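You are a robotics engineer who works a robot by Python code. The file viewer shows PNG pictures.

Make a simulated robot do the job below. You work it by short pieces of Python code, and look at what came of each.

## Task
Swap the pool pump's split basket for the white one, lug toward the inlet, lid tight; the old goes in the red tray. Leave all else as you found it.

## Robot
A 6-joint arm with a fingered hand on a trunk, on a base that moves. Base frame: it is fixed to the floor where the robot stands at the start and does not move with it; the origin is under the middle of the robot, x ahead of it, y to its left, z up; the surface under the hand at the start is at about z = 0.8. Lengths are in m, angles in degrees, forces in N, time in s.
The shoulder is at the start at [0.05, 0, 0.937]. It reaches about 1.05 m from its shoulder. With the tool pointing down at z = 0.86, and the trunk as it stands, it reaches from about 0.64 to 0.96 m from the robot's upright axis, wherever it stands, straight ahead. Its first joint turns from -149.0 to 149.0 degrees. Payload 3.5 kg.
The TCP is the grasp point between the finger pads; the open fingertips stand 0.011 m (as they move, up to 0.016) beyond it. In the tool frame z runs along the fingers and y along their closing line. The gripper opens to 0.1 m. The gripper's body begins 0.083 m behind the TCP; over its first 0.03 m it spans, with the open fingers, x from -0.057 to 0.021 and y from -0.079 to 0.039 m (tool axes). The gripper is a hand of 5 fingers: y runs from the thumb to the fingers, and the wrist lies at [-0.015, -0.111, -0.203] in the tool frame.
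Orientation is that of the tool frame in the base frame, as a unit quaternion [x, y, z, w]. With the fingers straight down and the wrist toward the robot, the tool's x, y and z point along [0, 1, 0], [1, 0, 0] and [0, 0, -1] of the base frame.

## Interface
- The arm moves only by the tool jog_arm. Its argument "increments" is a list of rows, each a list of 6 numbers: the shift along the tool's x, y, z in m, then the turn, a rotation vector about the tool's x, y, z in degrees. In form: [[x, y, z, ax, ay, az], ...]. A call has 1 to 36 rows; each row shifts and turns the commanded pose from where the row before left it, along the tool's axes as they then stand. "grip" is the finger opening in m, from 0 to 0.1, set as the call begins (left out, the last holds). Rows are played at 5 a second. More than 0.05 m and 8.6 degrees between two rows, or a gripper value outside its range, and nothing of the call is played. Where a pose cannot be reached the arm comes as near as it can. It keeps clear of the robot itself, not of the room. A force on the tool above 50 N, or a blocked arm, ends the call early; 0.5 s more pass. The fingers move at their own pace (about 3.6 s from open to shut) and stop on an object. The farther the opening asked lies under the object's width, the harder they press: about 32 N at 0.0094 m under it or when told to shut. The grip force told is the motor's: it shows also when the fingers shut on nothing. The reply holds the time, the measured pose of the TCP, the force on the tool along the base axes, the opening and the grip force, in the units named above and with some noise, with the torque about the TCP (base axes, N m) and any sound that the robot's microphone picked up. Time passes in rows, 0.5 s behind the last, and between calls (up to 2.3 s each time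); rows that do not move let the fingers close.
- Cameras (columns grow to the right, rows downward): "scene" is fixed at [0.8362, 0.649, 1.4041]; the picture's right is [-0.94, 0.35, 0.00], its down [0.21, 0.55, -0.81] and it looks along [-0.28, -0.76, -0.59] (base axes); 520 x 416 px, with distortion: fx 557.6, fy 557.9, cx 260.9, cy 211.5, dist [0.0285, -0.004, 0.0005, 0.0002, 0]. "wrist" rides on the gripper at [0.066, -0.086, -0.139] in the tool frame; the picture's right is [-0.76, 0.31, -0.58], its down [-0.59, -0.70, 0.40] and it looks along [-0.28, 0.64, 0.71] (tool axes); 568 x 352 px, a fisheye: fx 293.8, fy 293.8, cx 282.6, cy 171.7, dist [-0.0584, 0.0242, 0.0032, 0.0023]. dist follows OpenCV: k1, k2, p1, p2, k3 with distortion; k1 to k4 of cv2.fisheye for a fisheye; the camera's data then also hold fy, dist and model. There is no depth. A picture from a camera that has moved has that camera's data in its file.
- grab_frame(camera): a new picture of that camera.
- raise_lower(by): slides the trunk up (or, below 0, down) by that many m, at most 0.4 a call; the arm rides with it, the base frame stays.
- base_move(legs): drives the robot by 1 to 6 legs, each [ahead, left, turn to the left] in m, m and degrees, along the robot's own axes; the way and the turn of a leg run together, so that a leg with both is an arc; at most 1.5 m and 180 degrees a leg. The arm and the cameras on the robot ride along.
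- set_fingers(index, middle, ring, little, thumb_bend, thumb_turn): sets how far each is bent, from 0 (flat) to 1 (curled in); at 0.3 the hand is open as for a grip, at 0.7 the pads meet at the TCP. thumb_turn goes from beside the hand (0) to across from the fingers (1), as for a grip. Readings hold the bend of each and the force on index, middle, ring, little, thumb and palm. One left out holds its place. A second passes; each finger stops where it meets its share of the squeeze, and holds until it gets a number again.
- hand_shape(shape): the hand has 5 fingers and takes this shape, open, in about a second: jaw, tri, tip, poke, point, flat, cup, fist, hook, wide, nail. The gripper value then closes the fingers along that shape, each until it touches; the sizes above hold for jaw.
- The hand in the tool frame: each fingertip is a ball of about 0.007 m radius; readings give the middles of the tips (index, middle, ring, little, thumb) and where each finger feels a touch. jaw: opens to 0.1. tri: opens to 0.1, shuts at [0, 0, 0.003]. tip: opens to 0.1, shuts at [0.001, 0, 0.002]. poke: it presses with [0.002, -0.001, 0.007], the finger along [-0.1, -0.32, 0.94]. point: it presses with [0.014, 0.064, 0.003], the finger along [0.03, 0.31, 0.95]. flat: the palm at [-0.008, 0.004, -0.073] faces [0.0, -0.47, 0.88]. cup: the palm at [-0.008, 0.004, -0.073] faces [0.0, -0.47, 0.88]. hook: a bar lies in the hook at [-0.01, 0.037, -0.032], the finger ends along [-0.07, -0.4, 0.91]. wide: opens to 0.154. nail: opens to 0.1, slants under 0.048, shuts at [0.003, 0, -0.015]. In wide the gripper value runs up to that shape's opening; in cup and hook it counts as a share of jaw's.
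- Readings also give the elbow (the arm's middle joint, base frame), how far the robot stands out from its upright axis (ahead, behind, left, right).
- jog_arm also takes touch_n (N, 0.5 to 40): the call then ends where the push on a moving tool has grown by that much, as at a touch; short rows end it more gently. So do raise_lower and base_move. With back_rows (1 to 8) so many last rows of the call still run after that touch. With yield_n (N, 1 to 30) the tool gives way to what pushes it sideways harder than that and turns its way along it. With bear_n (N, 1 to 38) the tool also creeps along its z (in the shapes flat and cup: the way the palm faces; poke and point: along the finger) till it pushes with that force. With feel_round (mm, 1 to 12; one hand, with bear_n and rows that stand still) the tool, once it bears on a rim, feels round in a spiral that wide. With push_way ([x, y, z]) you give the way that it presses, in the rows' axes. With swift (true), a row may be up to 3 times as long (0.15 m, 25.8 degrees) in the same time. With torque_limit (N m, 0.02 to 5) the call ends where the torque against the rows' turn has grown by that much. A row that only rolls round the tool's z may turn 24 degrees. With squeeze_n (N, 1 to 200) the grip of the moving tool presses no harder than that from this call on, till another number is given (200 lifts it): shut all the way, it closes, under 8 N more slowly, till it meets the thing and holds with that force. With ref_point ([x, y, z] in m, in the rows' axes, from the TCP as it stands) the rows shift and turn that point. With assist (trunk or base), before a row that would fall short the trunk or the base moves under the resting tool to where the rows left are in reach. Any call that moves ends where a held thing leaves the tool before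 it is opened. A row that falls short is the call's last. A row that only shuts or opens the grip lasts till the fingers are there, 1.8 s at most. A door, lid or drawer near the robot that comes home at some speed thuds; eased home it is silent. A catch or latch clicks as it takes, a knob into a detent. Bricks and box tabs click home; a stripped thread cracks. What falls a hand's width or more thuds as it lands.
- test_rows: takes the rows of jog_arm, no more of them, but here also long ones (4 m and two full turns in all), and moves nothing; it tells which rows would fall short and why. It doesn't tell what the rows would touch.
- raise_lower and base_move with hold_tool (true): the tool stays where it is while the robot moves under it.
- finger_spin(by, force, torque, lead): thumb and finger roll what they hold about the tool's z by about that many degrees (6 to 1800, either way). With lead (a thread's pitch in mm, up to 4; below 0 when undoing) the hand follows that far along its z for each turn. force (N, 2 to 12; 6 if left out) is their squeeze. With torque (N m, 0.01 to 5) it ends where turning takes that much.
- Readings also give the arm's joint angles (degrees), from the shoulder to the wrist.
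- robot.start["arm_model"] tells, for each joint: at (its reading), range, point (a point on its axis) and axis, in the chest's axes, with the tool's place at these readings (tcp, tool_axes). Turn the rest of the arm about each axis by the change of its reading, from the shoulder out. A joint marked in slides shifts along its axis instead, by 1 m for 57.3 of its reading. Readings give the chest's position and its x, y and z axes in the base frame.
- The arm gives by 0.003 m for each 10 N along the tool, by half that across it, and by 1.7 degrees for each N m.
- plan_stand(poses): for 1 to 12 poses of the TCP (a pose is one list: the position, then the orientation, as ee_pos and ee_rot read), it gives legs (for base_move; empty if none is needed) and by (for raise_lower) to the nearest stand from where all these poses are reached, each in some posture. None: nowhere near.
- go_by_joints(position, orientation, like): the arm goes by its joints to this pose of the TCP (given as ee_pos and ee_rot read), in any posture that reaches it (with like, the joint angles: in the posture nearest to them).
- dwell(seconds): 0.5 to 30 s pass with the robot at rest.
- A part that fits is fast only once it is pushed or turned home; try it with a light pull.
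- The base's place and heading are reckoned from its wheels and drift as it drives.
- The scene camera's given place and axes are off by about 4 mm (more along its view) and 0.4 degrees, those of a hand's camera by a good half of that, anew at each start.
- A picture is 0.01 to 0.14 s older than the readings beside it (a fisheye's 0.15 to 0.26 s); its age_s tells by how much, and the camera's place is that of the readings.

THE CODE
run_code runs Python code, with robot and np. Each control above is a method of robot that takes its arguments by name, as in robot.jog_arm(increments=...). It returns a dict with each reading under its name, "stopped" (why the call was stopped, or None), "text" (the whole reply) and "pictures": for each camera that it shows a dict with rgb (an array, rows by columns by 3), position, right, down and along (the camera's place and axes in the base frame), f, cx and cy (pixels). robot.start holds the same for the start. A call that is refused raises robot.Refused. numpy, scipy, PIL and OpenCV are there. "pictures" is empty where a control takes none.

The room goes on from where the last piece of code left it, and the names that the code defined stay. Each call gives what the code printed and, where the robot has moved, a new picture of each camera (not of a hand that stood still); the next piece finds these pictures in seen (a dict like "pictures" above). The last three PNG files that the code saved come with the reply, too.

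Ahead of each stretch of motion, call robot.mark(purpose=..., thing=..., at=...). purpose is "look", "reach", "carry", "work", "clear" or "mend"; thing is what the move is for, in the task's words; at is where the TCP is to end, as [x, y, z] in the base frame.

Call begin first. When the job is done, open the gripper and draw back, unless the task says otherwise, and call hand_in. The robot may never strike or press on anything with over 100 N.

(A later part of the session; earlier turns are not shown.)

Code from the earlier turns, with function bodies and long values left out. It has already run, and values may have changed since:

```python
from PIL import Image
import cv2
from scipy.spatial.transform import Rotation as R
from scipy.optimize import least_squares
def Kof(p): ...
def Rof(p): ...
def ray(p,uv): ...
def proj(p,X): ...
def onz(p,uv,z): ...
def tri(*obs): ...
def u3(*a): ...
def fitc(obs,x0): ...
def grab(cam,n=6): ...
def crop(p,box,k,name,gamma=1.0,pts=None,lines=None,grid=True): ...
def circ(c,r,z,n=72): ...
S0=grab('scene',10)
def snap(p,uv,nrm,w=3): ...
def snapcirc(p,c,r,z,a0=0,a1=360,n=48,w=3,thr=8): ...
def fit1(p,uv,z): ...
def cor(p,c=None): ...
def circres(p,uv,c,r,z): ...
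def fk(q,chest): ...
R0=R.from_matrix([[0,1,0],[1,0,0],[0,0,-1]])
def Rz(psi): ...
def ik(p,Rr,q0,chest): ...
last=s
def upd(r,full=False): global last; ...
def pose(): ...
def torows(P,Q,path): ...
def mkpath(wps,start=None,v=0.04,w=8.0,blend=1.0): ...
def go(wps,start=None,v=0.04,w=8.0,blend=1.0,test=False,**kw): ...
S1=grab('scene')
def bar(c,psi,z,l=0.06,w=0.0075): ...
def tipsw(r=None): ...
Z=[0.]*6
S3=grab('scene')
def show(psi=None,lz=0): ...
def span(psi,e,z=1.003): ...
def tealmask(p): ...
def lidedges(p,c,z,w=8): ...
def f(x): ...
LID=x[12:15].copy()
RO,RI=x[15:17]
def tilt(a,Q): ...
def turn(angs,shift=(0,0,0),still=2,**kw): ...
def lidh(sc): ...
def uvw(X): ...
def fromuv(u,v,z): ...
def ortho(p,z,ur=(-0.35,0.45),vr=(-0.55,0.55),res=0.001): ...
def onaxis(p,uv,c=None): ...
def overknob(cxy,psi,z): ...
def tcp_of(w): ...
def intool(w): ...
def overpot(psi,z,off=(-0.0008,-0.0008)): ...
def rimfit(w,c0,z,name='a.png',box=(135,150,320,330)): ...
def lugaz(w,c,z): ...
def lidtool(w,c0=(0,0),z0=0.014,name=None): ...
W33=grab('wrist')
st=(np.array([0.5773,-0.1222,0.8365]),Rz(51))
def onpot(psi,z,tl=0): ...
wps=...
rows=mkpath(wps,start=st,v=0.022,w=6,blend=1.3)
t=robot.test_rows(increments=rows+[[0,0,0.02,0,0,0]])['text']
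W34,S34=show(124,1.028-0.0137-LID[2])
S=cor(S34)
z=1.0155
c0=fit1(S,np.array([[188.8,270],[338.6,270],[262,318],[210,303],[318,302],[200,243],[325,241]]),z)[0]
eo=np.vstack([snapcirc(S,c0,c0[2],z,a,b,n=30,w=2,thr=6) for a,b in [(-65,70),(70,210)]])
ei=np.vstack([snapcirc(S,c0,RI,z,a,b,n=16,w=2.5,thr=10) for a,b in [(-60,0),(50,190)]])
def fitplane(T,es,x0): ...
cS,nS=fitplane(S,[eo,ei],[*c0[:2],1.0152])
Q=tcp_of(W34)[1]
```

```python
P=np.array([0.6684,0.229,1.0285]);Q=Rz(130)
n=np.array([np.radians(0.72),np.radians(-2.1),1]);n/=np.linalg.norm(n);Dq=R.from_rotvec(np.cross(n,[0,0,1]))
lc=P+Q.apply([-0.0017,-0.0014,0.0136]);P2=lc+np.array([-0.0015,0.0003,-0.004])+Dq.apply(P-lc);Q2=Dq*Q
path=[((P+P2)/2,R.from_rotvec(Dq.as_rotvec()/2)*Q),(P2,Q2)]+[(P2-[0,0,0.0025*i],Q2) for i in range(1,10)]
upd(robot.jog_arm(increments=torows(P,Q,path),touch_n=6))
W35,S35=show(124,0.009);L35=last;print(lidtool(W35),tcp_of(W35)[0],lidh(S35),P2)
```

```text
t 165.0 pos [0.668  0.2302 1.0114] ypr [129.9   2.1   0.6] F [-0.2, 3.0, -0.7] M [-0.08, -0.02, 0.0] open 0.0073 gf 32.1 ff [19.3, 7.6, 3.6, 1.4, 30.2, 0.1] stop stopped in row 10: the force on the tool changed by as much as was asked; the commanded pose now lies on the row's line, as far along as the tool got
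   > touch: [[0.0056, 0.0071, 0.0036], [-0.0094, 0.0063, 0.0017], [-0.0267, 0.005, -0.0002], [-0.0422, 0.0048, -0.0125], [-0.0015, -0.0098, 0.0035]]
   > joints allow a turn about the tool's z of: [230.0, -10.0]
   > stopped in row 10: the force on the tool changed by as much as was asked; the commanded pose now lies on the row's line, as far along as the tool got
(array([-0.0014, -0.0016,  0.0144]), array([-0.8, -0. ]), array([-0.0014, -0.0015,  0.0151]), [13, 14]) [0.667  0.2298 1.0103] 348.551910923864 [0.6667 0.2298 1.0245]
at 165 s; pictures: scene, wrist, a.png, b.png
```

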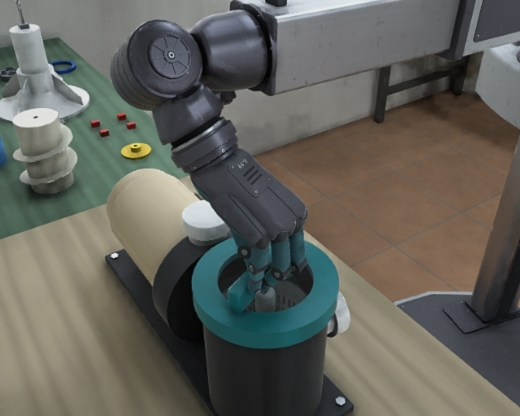

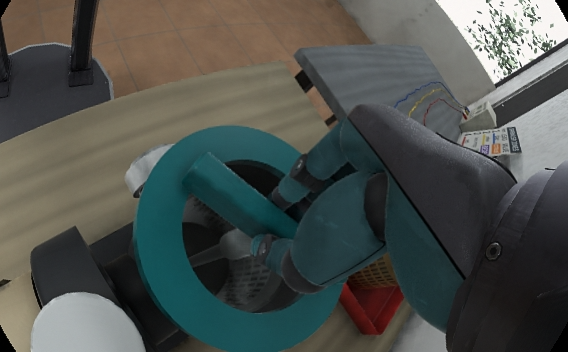

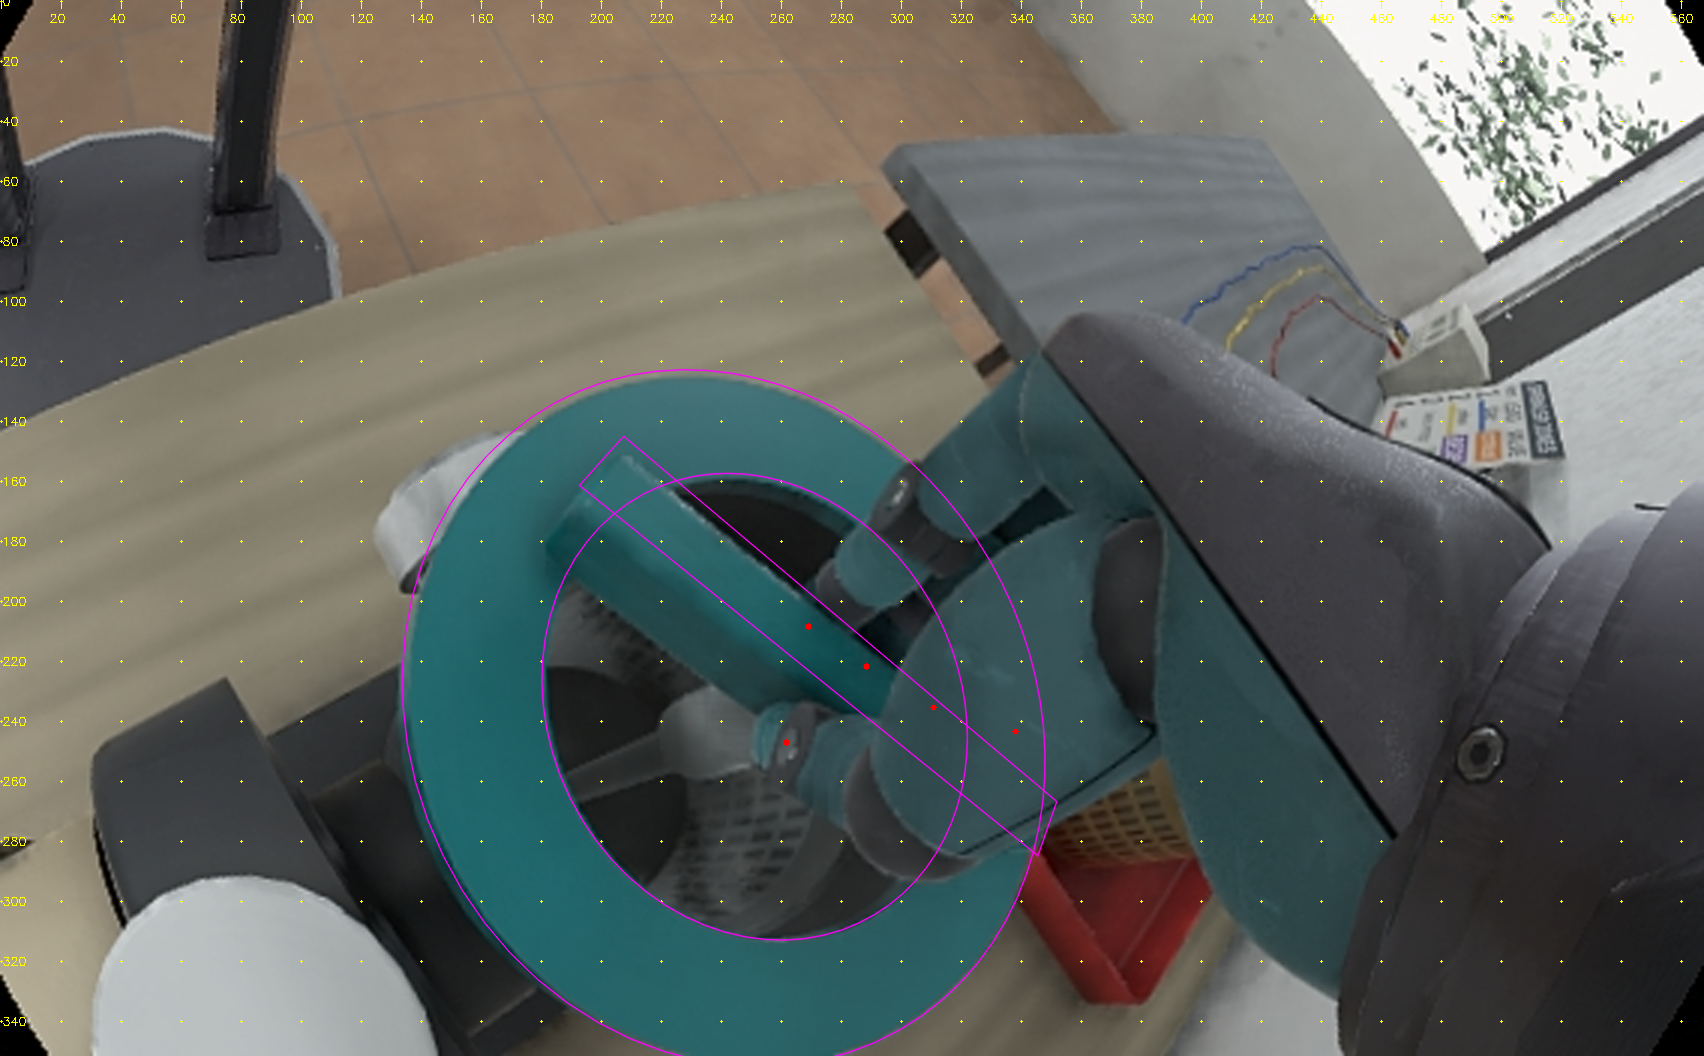

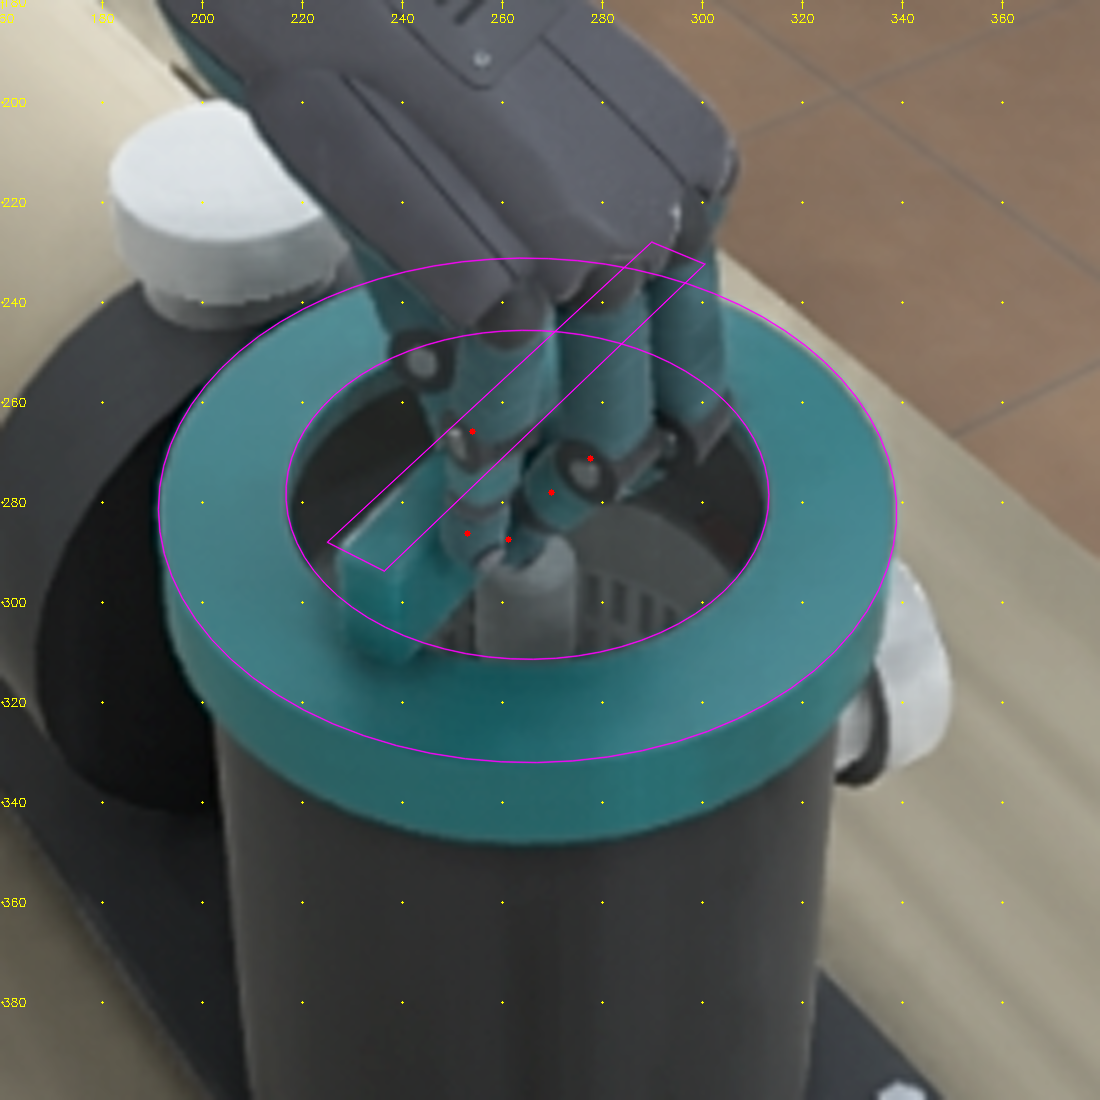

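```python
robot.mark(purpose='work',thing='lid',at=[0.668,0.228,1.007])
P=np.array([0.6672,0.2299,1.0108]);Tq=(Rz(130).inv()*Q2).as_rotvec()
def sp(psi,z,tf=0,o=(0.001,0.0012)): return (np.r_[0.6682,0.2283,z]+Rz(psi).apply([o[0],o[1],0]),Rz(psi)*R.from_rotvec(Tq*tf))
d0=P-sp(130,1.0108)[0]
angs=np.cumsum([2,4,6,8,8,8,8,8,8,8,8,8,6]);path=[]
for i,a in enumerate(angs):
    p,q=sp(130-a,1.0108-min(0.002,0.001*(i+1))-0.004*a/360,np.clip((90-a)/45,0,1));path.append((p+d0*(1-a/90),q))
rows=torows(P,Q2,path)+[Z]*2
t=robot.test_rows(increments=rows)['text'];print(t);assert t.startswith('every')
upd(robot.jog_arm(increments=rows,torque_limit=0.6));cmd=path[-1]
S36=grab('scene');print(lidh(S36))
```

```text
would fall short: row 4, 5, 6, 7, 8, 9, 10, 11, 12, 13 (row 4: the arm would meet the robot's body; short by 0.0 m and 6.0 degrees; another posture of the arm reaches the last pose; with assist the robot looks for a place from which the rows are in reach)
fingertips at the last pose, as now bent (base frame): [[0.673, 0.24, 1.004], [0.683, 0.227, 1.005], [0.693, 0.214, 1.007], [0.702, 0.201, 1.019], [0.658, 0.219, 1.004]]
Traceback (most recent call last):
  File "code59", line 10, in <module>
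    t=robot.test_rows(increments=rows)['text'];print(t);assert t.startswith('every')
                                                               ~~~~~~~~~~~~^^^^^^^^^
AssertionError
at 165 s; pictures: scene, wrist
```

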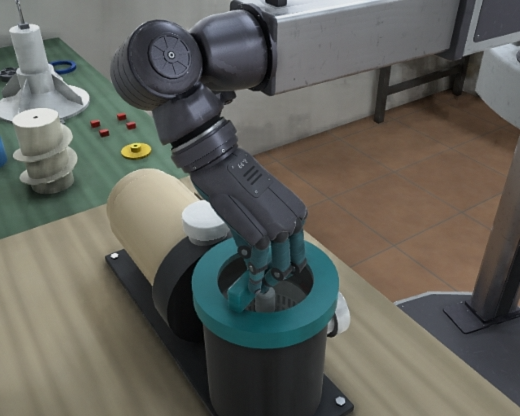

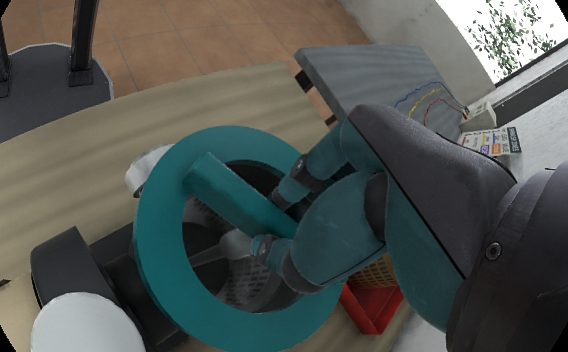

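```python
for ln_ in [1.0,1.5,2.0]:
    path=[]
    for i,a in enumerate(angs):
        p,q=sp(130-a,1.0108-min(0.002,0.001*(i+1))-0.004*a/360,np.clip((75-a)/60,0,1));path.append((p+d0*(1-a/90),tilt(ln_*np.interp(a,[0,12,36,55],[0,1,1,0]),q)))
    rows=torows(P,Q2,path)+[Z]*2
    t=robot.test_rows(increments=rows)['text'];print(ln_,t[:60])
    if t.startswith('every'): break
assert t.startswith('every')
upd(robot.jog_arm(increments=rows,torque_limit=0.6));cmd=path[-1]
S36=grab('scene');print(lidh(S36))
```

```text
1.0 every row is in reach
fingertips at the last pose, as now be
t 168.2 pos [0.6689 0.2291 1.0103] ypr [39.8  0.1  0.2] F [4.1, 3.2, 2.7] M [-0.03, 0.06, 0.1] open 0.0068 gf 32.1 ff [20.4, 7.4, 3.8, 2.1, 28.4, 0.1] stop None
   > mean force: [4.36, 3.41, 2.92]
   > touch: [[0.006, 0.0072, 0.0024], [-0.0111, 0.0058, 0.003], [-0.0268, 0.0054, -0.0006], [-0.0421, 0.0043, -0.0114], [-0.001, -0.0085, 0.0029]]
   > joints allow a turn about the tool's z of: [140.0, -100.0]
349.2536997885835
at 168 s; pictures: scene, wrist
```

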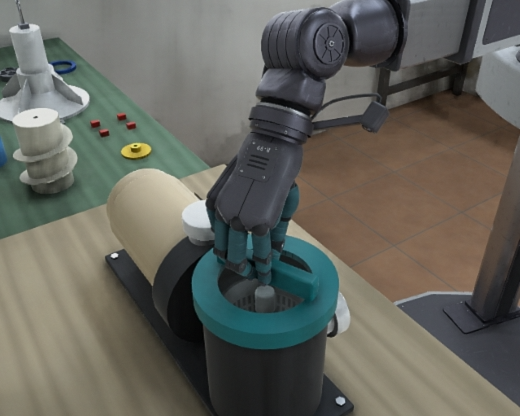

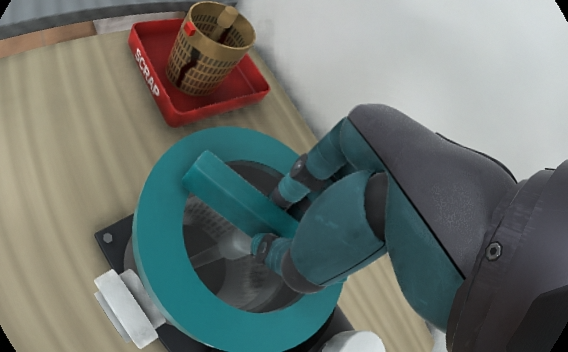

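```python
angs=np.cumsum([4]+[8.25]*16+[4]);z0=cmd[0][2]
path=[sp(40-a,z0-0.0035*a/360) for a in angs];path=[(p+np.array([0.001,0.0008,0])*min(1,(i+1)/3),q) for i,(p,q) in enumerate(path)]
rows=torows(*cmd,path)
t=robot.test_rows(increments=rows)['text'];print(t[:60]);assert t.startswith('every')
upd(robot.jog_arm(increments=rows,torque_limit=0.8))
W37,S37=show(-100,0.006);print(lidh(S37),tcp_of(W37)[0],lidtool(W37))
```

```text
every row is in reach
fingertips at the last pose, as now be
t 172.2 pos [0.668  0.2272 1.0078] ypr [-100.2    0.2    0.1] F [-3.2, 3.8, 2.4] M [0.1, -0.05, 0.14] open 0.0069 gf 32.0 ff [17.5, 6.7, 3.4, 2.0, 32.0, 0.1] stop None
   > touch: [[0.0056, 0.0067, 0.0028], [-0.0114, 0.0059, 0.0028], [-0.0274, 0.0047, -0.0005], [-0.0423, 0.0043, -0.0108], [0.0, -0.0098, 0.0037]]
   > joints allow a turn about the tool's z of: [0.0, -240.0]
Traceback (most recent call last):
  File "code61", line 7, in <module>
    W37,S37=show(-100,0.006);print(lidh(S37),tcp_of(W37)[0],lidtool(W37))
                                                            ~~~~~~~^^^^^
  File "code53", line 10, in lidtool
    r=least_squares(f,[*c0,z0,0,0],loss='cauchy',x_scale=0.01)
  File "code53", line 8, in f
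    d=ray(T,k);t=((x[:3]-T['position'])@n)/(d@n);r.append(np.linalg.norm(T['position']+d*t[:,None]-x[:3],axis=1)-rr)
  File "code2", line 11, in ray
    n=n.reshape(-1,2); d=np.c_[n,np.ones(len(n))]@Rof(p).T
      ^^^^^^^^^
AttributeError: 'NoneType' object has no attribute 'reshape'
at 172 s; pictures: scene, wrist, a.png, b.png
```

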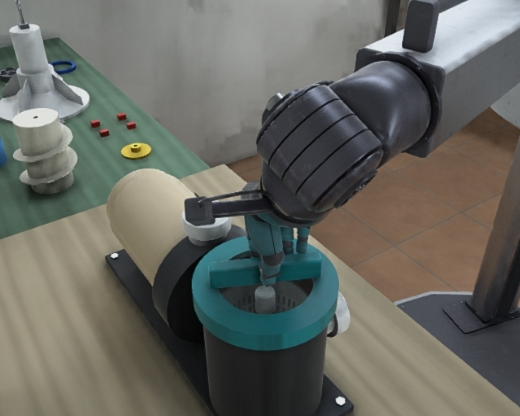

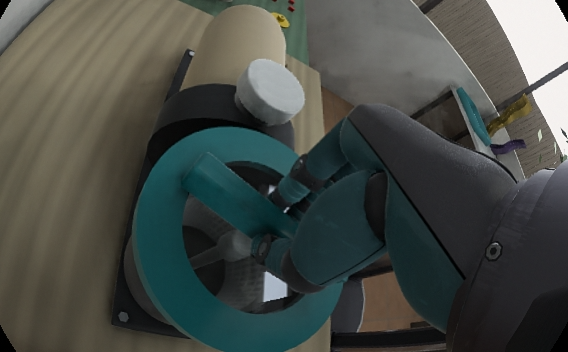

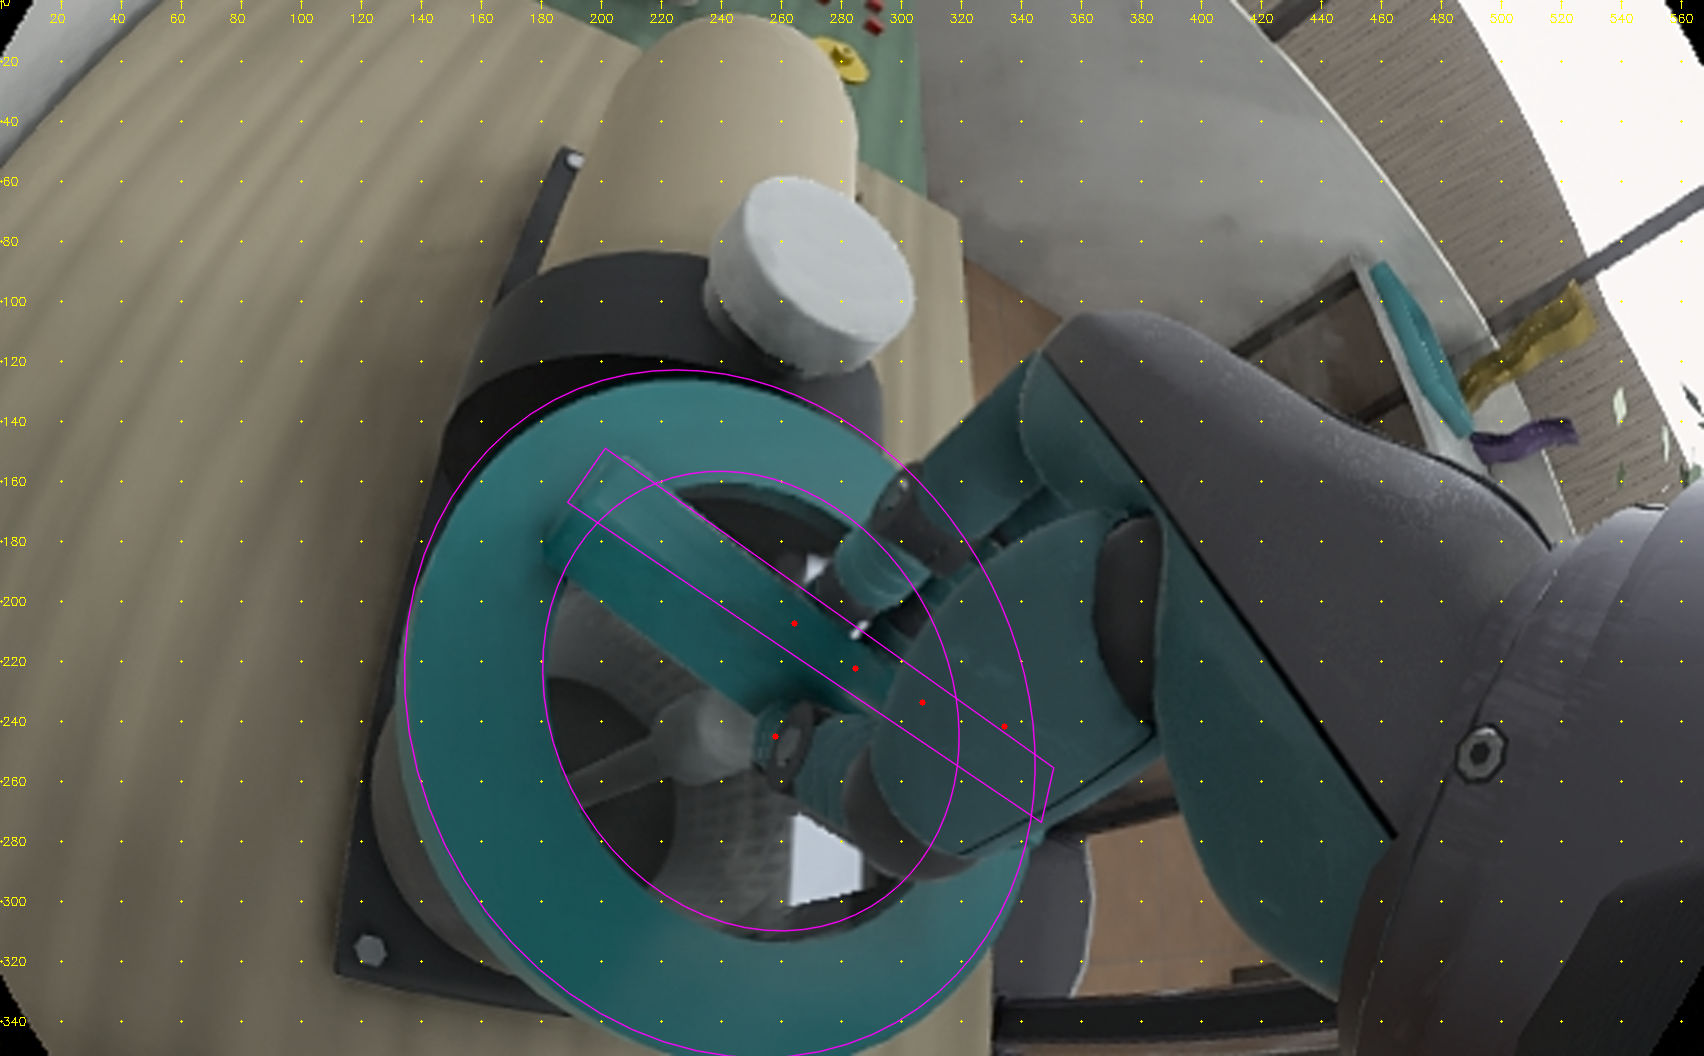

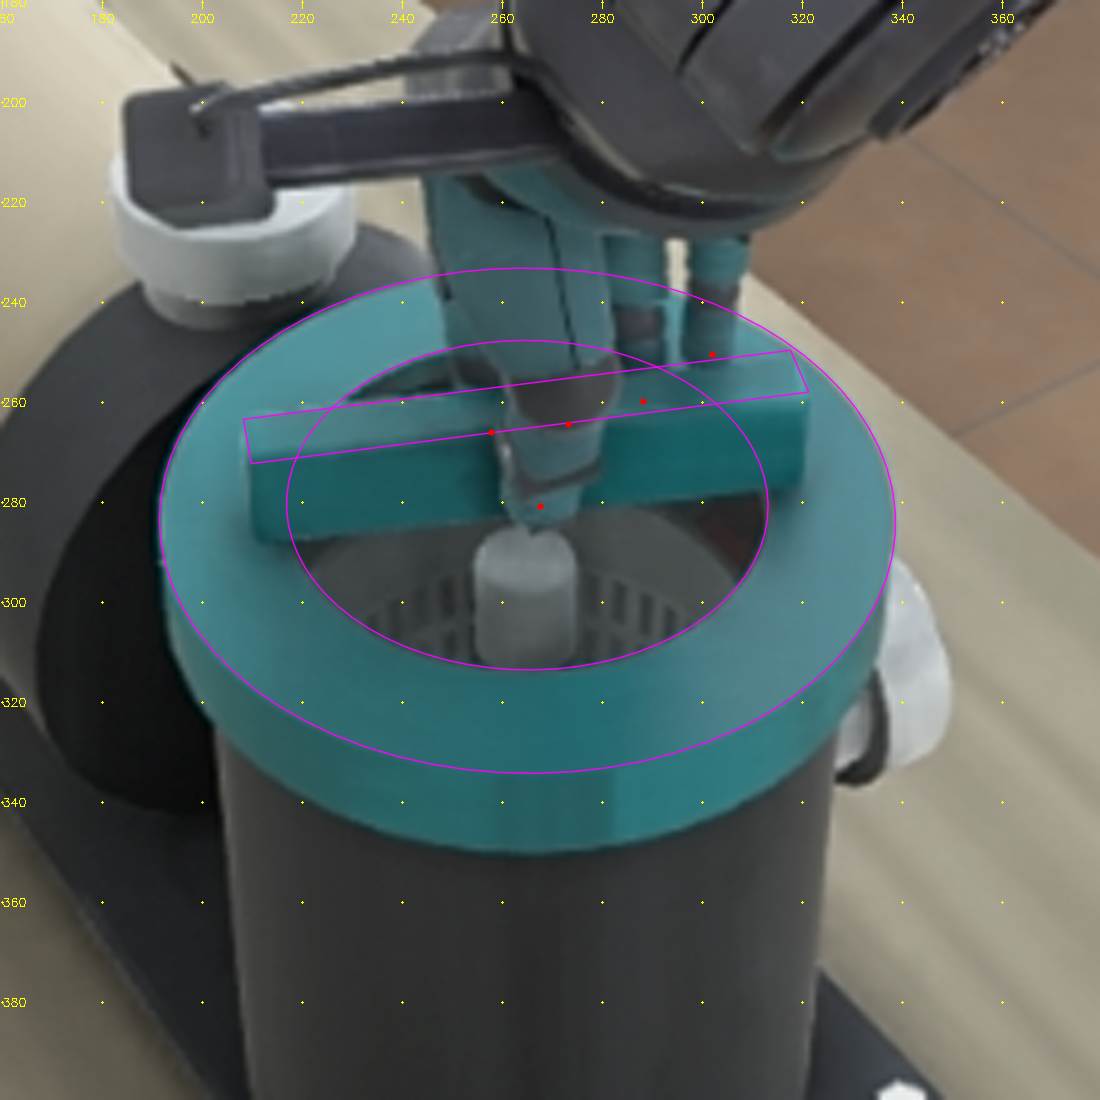

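```python
print(lidh(S37));cmd=path[-1]
CC=np.array([0.6688,0.2286])
def regrip(psi,z):
    global cmd
    p0=(cmd[1]*R0.inv()).as_euler('ZYX',degrees=True)[0]
    wps=[([*CC,z+0.032],Rz(p0+22)),([*CC,z+0.032],Rz((p0+psi)/2)),([*CC,z+0.032],Rz(psi-18)),([*CC,z],Rz(psi))]
    rows=[Z]*4+mkpath(wps,start=cmd,w=8.4)
    t=robot.test_rows(increments=rows)['text'];assert t.startswith('every'),t
    robot.mark(purpose='reach',thing='lid',at=[float(CC[0]),float(CC[1]),z])
    upd(robot.jog_arm(increments=rows,grip=0.042))
    assert not last['stopped'] and max(last['finger forces'])<1
    cmd=(np.r_[CC,z],Rz(psi))
    upd(robot.jog_arm(increments=[Z]*2,grip=0.0))
def stroke(angs,lim=0.8):
    global cmd
    p0=(cmd[1]*R0.inv()).as_euler('ZYX',degrees=True)[0]
    path=[(cmd[0]-[0,0,0.004*a/360],Rz(p0-a)) for a in np.cumsum(angs)]
    rows=torows(*cmd,path)
    t=robot.test_rows(increments=rows)['text'];assert t.startswith('every'),t
    robot.mark(purpose='work',thing='lid',at=[float(v) for v in path[-1][0]])
    upd(robot.jog_arm(increments=rows,torque_limit=lim));cmd=path[-1]
regrip(79,1.008)
stroke([4]+[171/21]*21+[4])
S38=grab('scene');print(lidh(S38))
```

```text
350.3791307178903
t 180.2 pos [0.668  0.2274 1.0077] ypr [78.9 -0.1 -0.1] F [-0.3, 1.1, 0.4] M [0.02, -0.01, -0.02] open 0.0427 gf 0.1 ff [0.1, 0.0, 0.1, 0.0, 0.0, 0.0] stop None
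   > joints allow a turn about the tool's z of: [180.0, -60.0]
t 182.5 pos [0.6679 0.2274 1.0074] ypr [78.9  0.   0. ] F [-0.1, 0.8, -0.5] M [0.04, 0.05, 0.02] open 0.0079 gf 31.8 ff [18.0, 9.0, 3.0, 0.0, 29.4, 0.1] stop None
   > mean force: [0.56, 1.21, 0.11]
   > touch: [[0.0064, 0.0099, 0.0036], [-0.0121, 0.0071, 0.0042], [-0.0269, 0.0061, 0.0003], -, [-0.0005, -0.0064, 0.0022]]
   > joints allow a turn about the tool's z of: [180.0, -60.0]
t 187.5 pos [0.6691 0.2288 1.0058] ypr [-99.9   0.2   0.6] F [1.0, 6.1, 0.1] M [0.01, 0.03, 0.14] open 0.0064 gf 32.5 ff [14.6, 8.9, 4.6, 0.0, 33.5, 0.0] stop None
   > touch: [[0.0044, 0.008, 0.0035], [-0.0113, 0.0073, 0.004], [-0.0269, 0.0069, 0.0003], -, [-0.001, -0.0083, 0.0019]]
   > joints allow a turn about the tool's z of: [0.0, -240.0]
351.65074085273665
at 188 s; pictures: scene, wrist
```

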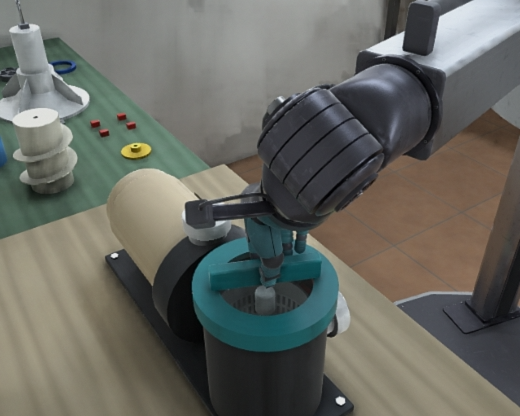

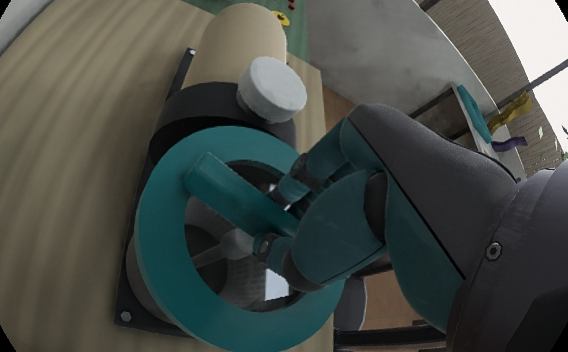

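```python
regrip(79,1.006)
stroke([4]+[171/21]*21+[4])
S39=grab('scene');print(lidh(S39))
```

```text
t 195.2 pos [0.669  0.2273 1.0044] ypr [79.1 -0.2  0.3] F [0.5, 0.8, -0.5] M [-0.01, -0.01, -0.01] open 0.042 gf 0.0 ff [0.1, 0.0, 0.0, 0.0, 0.0, 0.1] stop None
   > joints allow a turn about the tool's z of: [180.0, -60.0]
t 197.5 pos [0.6689 0.226  1.0043] ypr [79.2 -0.2  0.2] F [0.0, -1.9, -0.4] M [0.03, 0.06, 0.15] open 0.0102 gf 32.0 ff [15.7, 8.5, 3.4, 1.2, 30.1, 0.1] stop None
   > mean force: [0.57, 0.5, 0.18]
   > touch: [[0.0057, 0.0102, 0.0029], [-0.0111, 0.009, 0.0033], [-0.0274, 0.0083, 0.0001], [-0.0416, 0.0063, -0.0115], [0.001, -0.0061, 0.0025]]
   > joints allow a turn about the tool's z of: [180.0, -60.0]
t 202.7 pos [0.6693 0.2292 1.003 ] ypr [-100.     0.     0.5] F [0.8, 7.8, -0.3] M [0.03, -0.04, 0.0] open 0.0098 gf 31.8 ff [14.2, 7.2, 2.0, 0.4, 31.1, 0.0] stop None
   > touch: [[0.0036, 0.0092, 0.0029], [-0.0119, 0.0077, 0.0034], [-0.0287, 0.0069, 0.0003], [-0.0429, 0.0068, -0.0107], [-0.0013, -0.0077, 0.0023]]
   > joints allow a turn about the tool's z of: [0.0, -240.0]
352.9516345723242
at 203 s; pictures: scene, wrist
```

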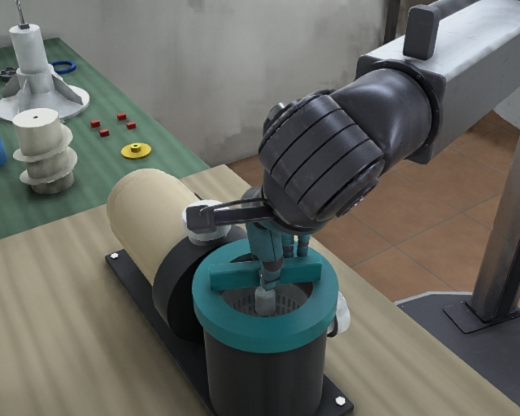

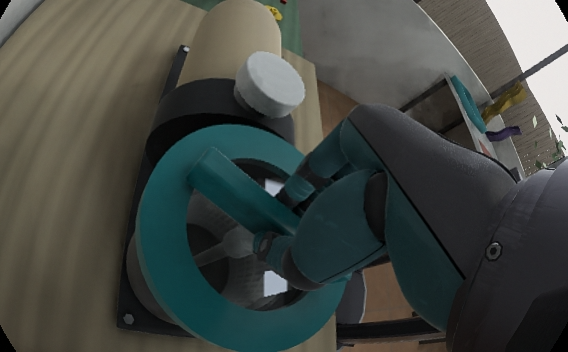

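```python
regrip(77,1.0045)
stroke([4]+[8]*11+[6,5,4,4]+[3]*12,lim=1.0)
print(last['text'])
W40,S40=show(-53,0.0);print(lidh(S40),lidh(S0),lidh(S1),lidh(S3))
```

```text
t 210.5 pos [0.667  0.2256 1.0042] ypr [77.  -0.1  0.1] F [-0.2, 0.8, 0.3] M [-0.02, 0.0, 0.03] open 0.0436 gf 0.0 ff [0.0, 0.0, 0.1, 0.1, 0.1, 0.0] stop None
   > joints allow a turn about the tool's z of: [180.0, -70.0]
t 213.2 pos [0.6673 0.2259 1.0046] ypr [77.  -0.1  0.2] F [0.5, -1.0, 0.3] M [0.01, 0.03, 0.07] open 0.0098 gf 32.2 ff [18.6, 7.4, 2.3, 1.0, 30.2, 0.0] stop None
   > mean force: [0.16, 0.52, 0.21]
   > touch: [[0.0039, 0.0109, 0.0032], [-0.0112, 0.0093, 0.0024], [-0.0275, 0.0074, 0.0009], [-0.0421, 0.0045, -0.0113], [0.0009, -0.0066, 0.002]]
   > joints allow a turn about the tool's z of: [180.0, -70.0]
t 221.3 pos [0.6689 0.2262 1.0043] ypr [-68.2  -0.    0.1] F [3.3, 1.6, 0.3] M [0.1, 0.21, 1.01] open 0.006 gf 31.9 ff [10.6, 8.7, 7.6, 10.8, 36.0, 0.0] stop None
   > touch: [[0.0076, 0.0042, 0.0017], [-0.0121, 0.0091, 0.004], [-0.0279, 0.0141, 0.0014], [-0.0434, 0.0167, -0.0107], [-0.0009, -0.0095, 0.0036]]
   > joints allow a turn about the tool's z of: [30.0, -210.0]
t: 221.3
ee_pos: [0.6689, 0.2262, 1.0043]
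ee_rot: [0.982, 0.189, 0.001, 0.0]
ft_force: [3.3, 1.6, 0.3]
moment: [0.1, 0.21, 1.01]
opening: 0.006
grasp_force: 31.9
shape: jaw
bend: [0.69, 0.65, 0.62, 0.61, 0.65, 1.0]
finger forces: [10.6, 8.7, 7.6, 10.8, 36.0, 0.0]
fingertips: [[0.0077, 0.0096, 0.0021], [-0.0114, 0.014, 0.0038], [-0.0266, 0.0177, 0.0007], [-0.0422, 0.0205, -0.0108], [-0.0028, -0.0136, 0.003]]
touch: [[0.0076, 0.0042, 0.0017], [-0.0121, 0.0091, 0.004], [-0.0279, 0.0141, 0.0014], [-0.0434, 0.0167, -0.0107], [-0.0009, -0.0095, 0.0036]]
joint angles: [-29.8, 90.9, 0.0, 9.8, -36.7, -95.5, 96.0]
elbow: [0.5294, 0.2759, 1.2065]
joints allow a turn about the tool's z of: [30.0, -210.0]
trunk travel left (down, up): [-0.692, 0.018]
robot x, y, heading: [0.0002, -0.0013, -0.0]
stands out: [0.712, 0.31, 0.388, 0.31]
chest position: [-0.0012, 0.002, 1.1965]
chest axes: [[1.0, 0.0, 0.0001], [0.0, 1.0, -0.0014], [-0.0001, 0.0014, 1.0]]
353.9293302540416 353.7445775331823 353.80267667700343 353.7948051948052
at 221 s; pictures: scene, wrist, a.png, b.png
```

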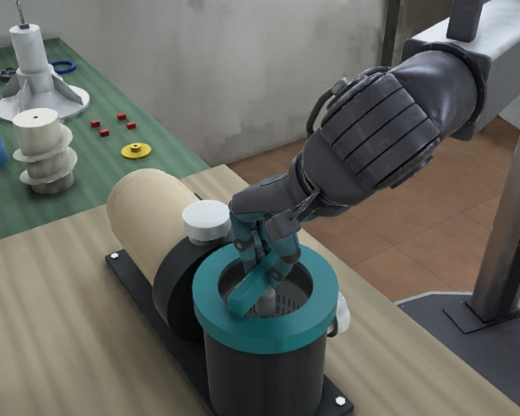

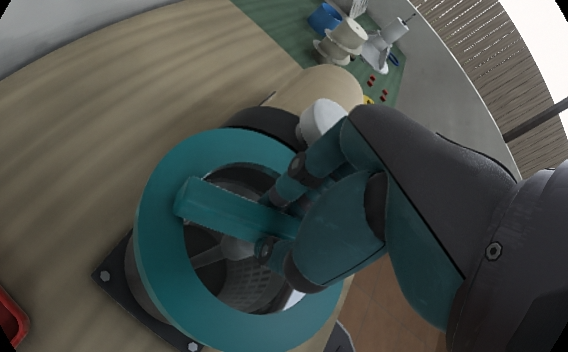

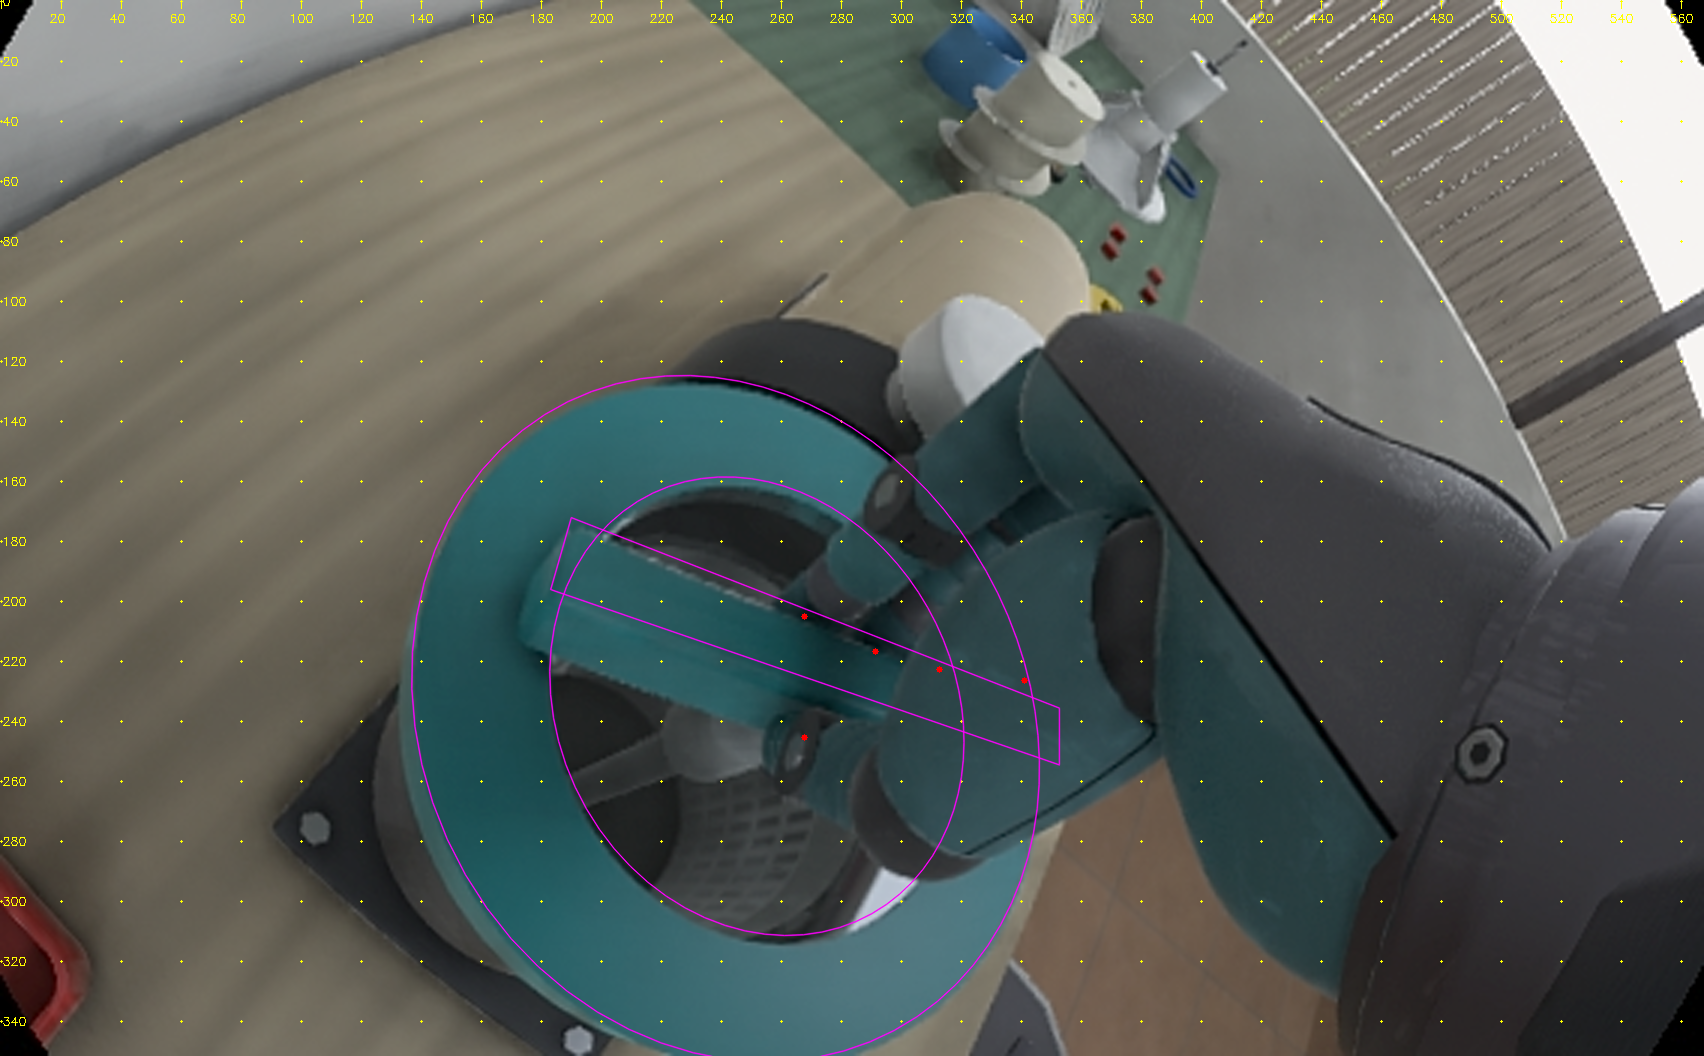

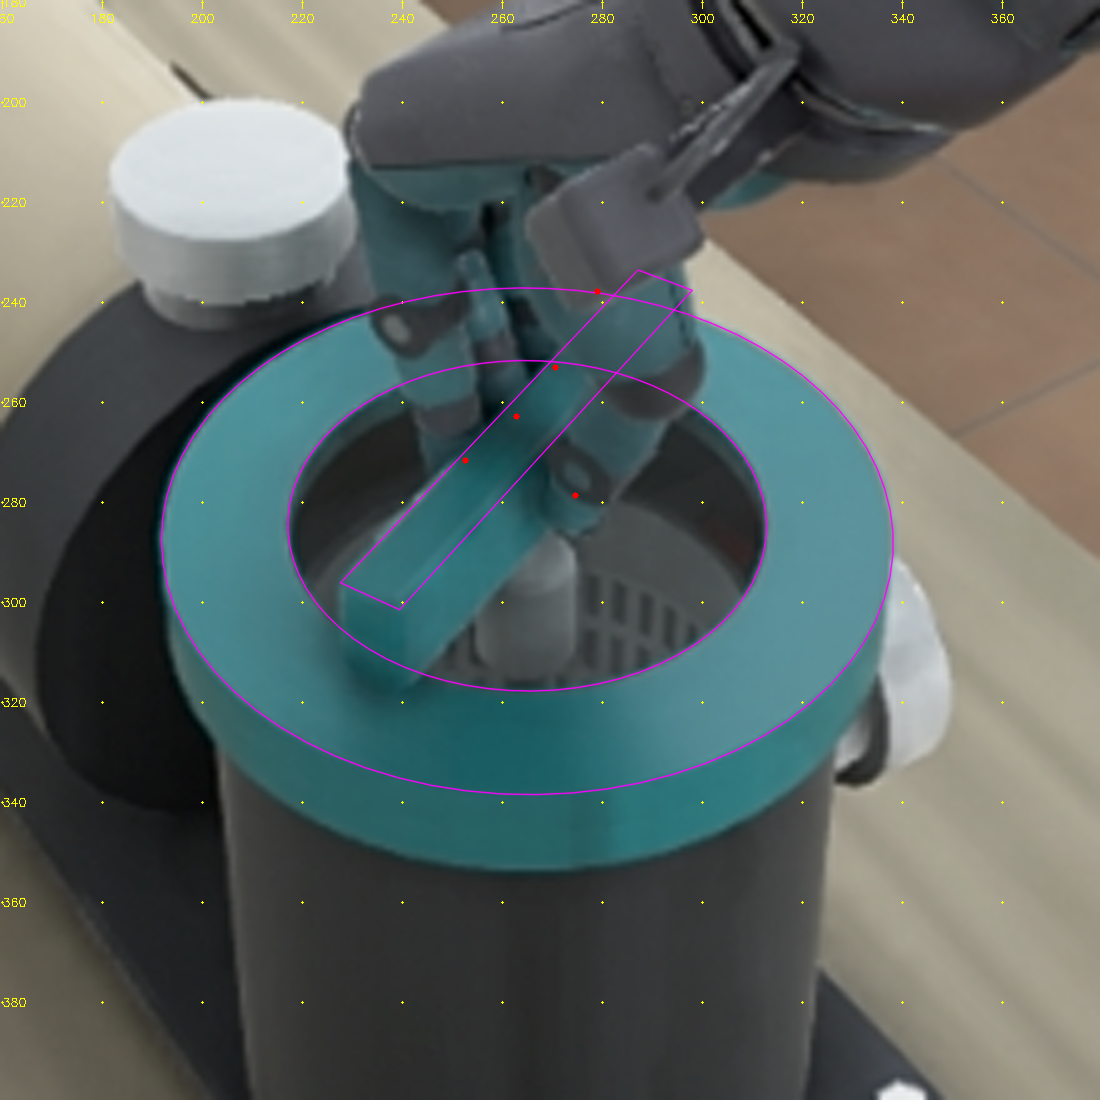

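```python
stroke([2]*4,lim=0.5)
W41,S41=show(-53,0.0);print(lidh(S41))
a=np.hstack([cv2.resize(k['rgb'][275:325,215:265],None,fx=12,fy=12,interpolation=cv2.INTER_CUBIC) for k in [S40,S41]]);Image.fromarray(a).save('a.png')
for k in [S40,S41]:
    g=k['rgb'].astype(float)[297:303,221:233];g=((g[...,1]+g[...,2])/2-g[...,0]).mean(0);print(g.round(0))
```

```text
t 223.0 pos [0.6715 0.2261 1.0032] ypr [-75.5   0.1  -0.1] F [7.7, -0.1, 2.0] M [0.09, 0.26, 1.45] open 0.0097 gf 32.1 ff [8.9, 9.2, 9.8, 17.0, 39.3, 0.1] stop None
   > touch: [[0.0026, 0.0037, 0.0016], [-0.0127, 0.0095, 0.004], [-0.0286, 0.0157, 0.0007], [-0.0421, 0.0217, -0.0097], [-0.0039, -0.011, 0.0031]]
   > joints allow a turn about the tool's z of: [20.0, -220.0]
353.9155363748459
[42. 32. 22. 15. 10. 13. 24. 40. 52. 57. 58. 59.]
[41. 32. 23. 14. 11. 14. 27. 43. 55. 59. 60. 60.]
at 223 s; pictures: scene, wrist, b.png, a.png
```

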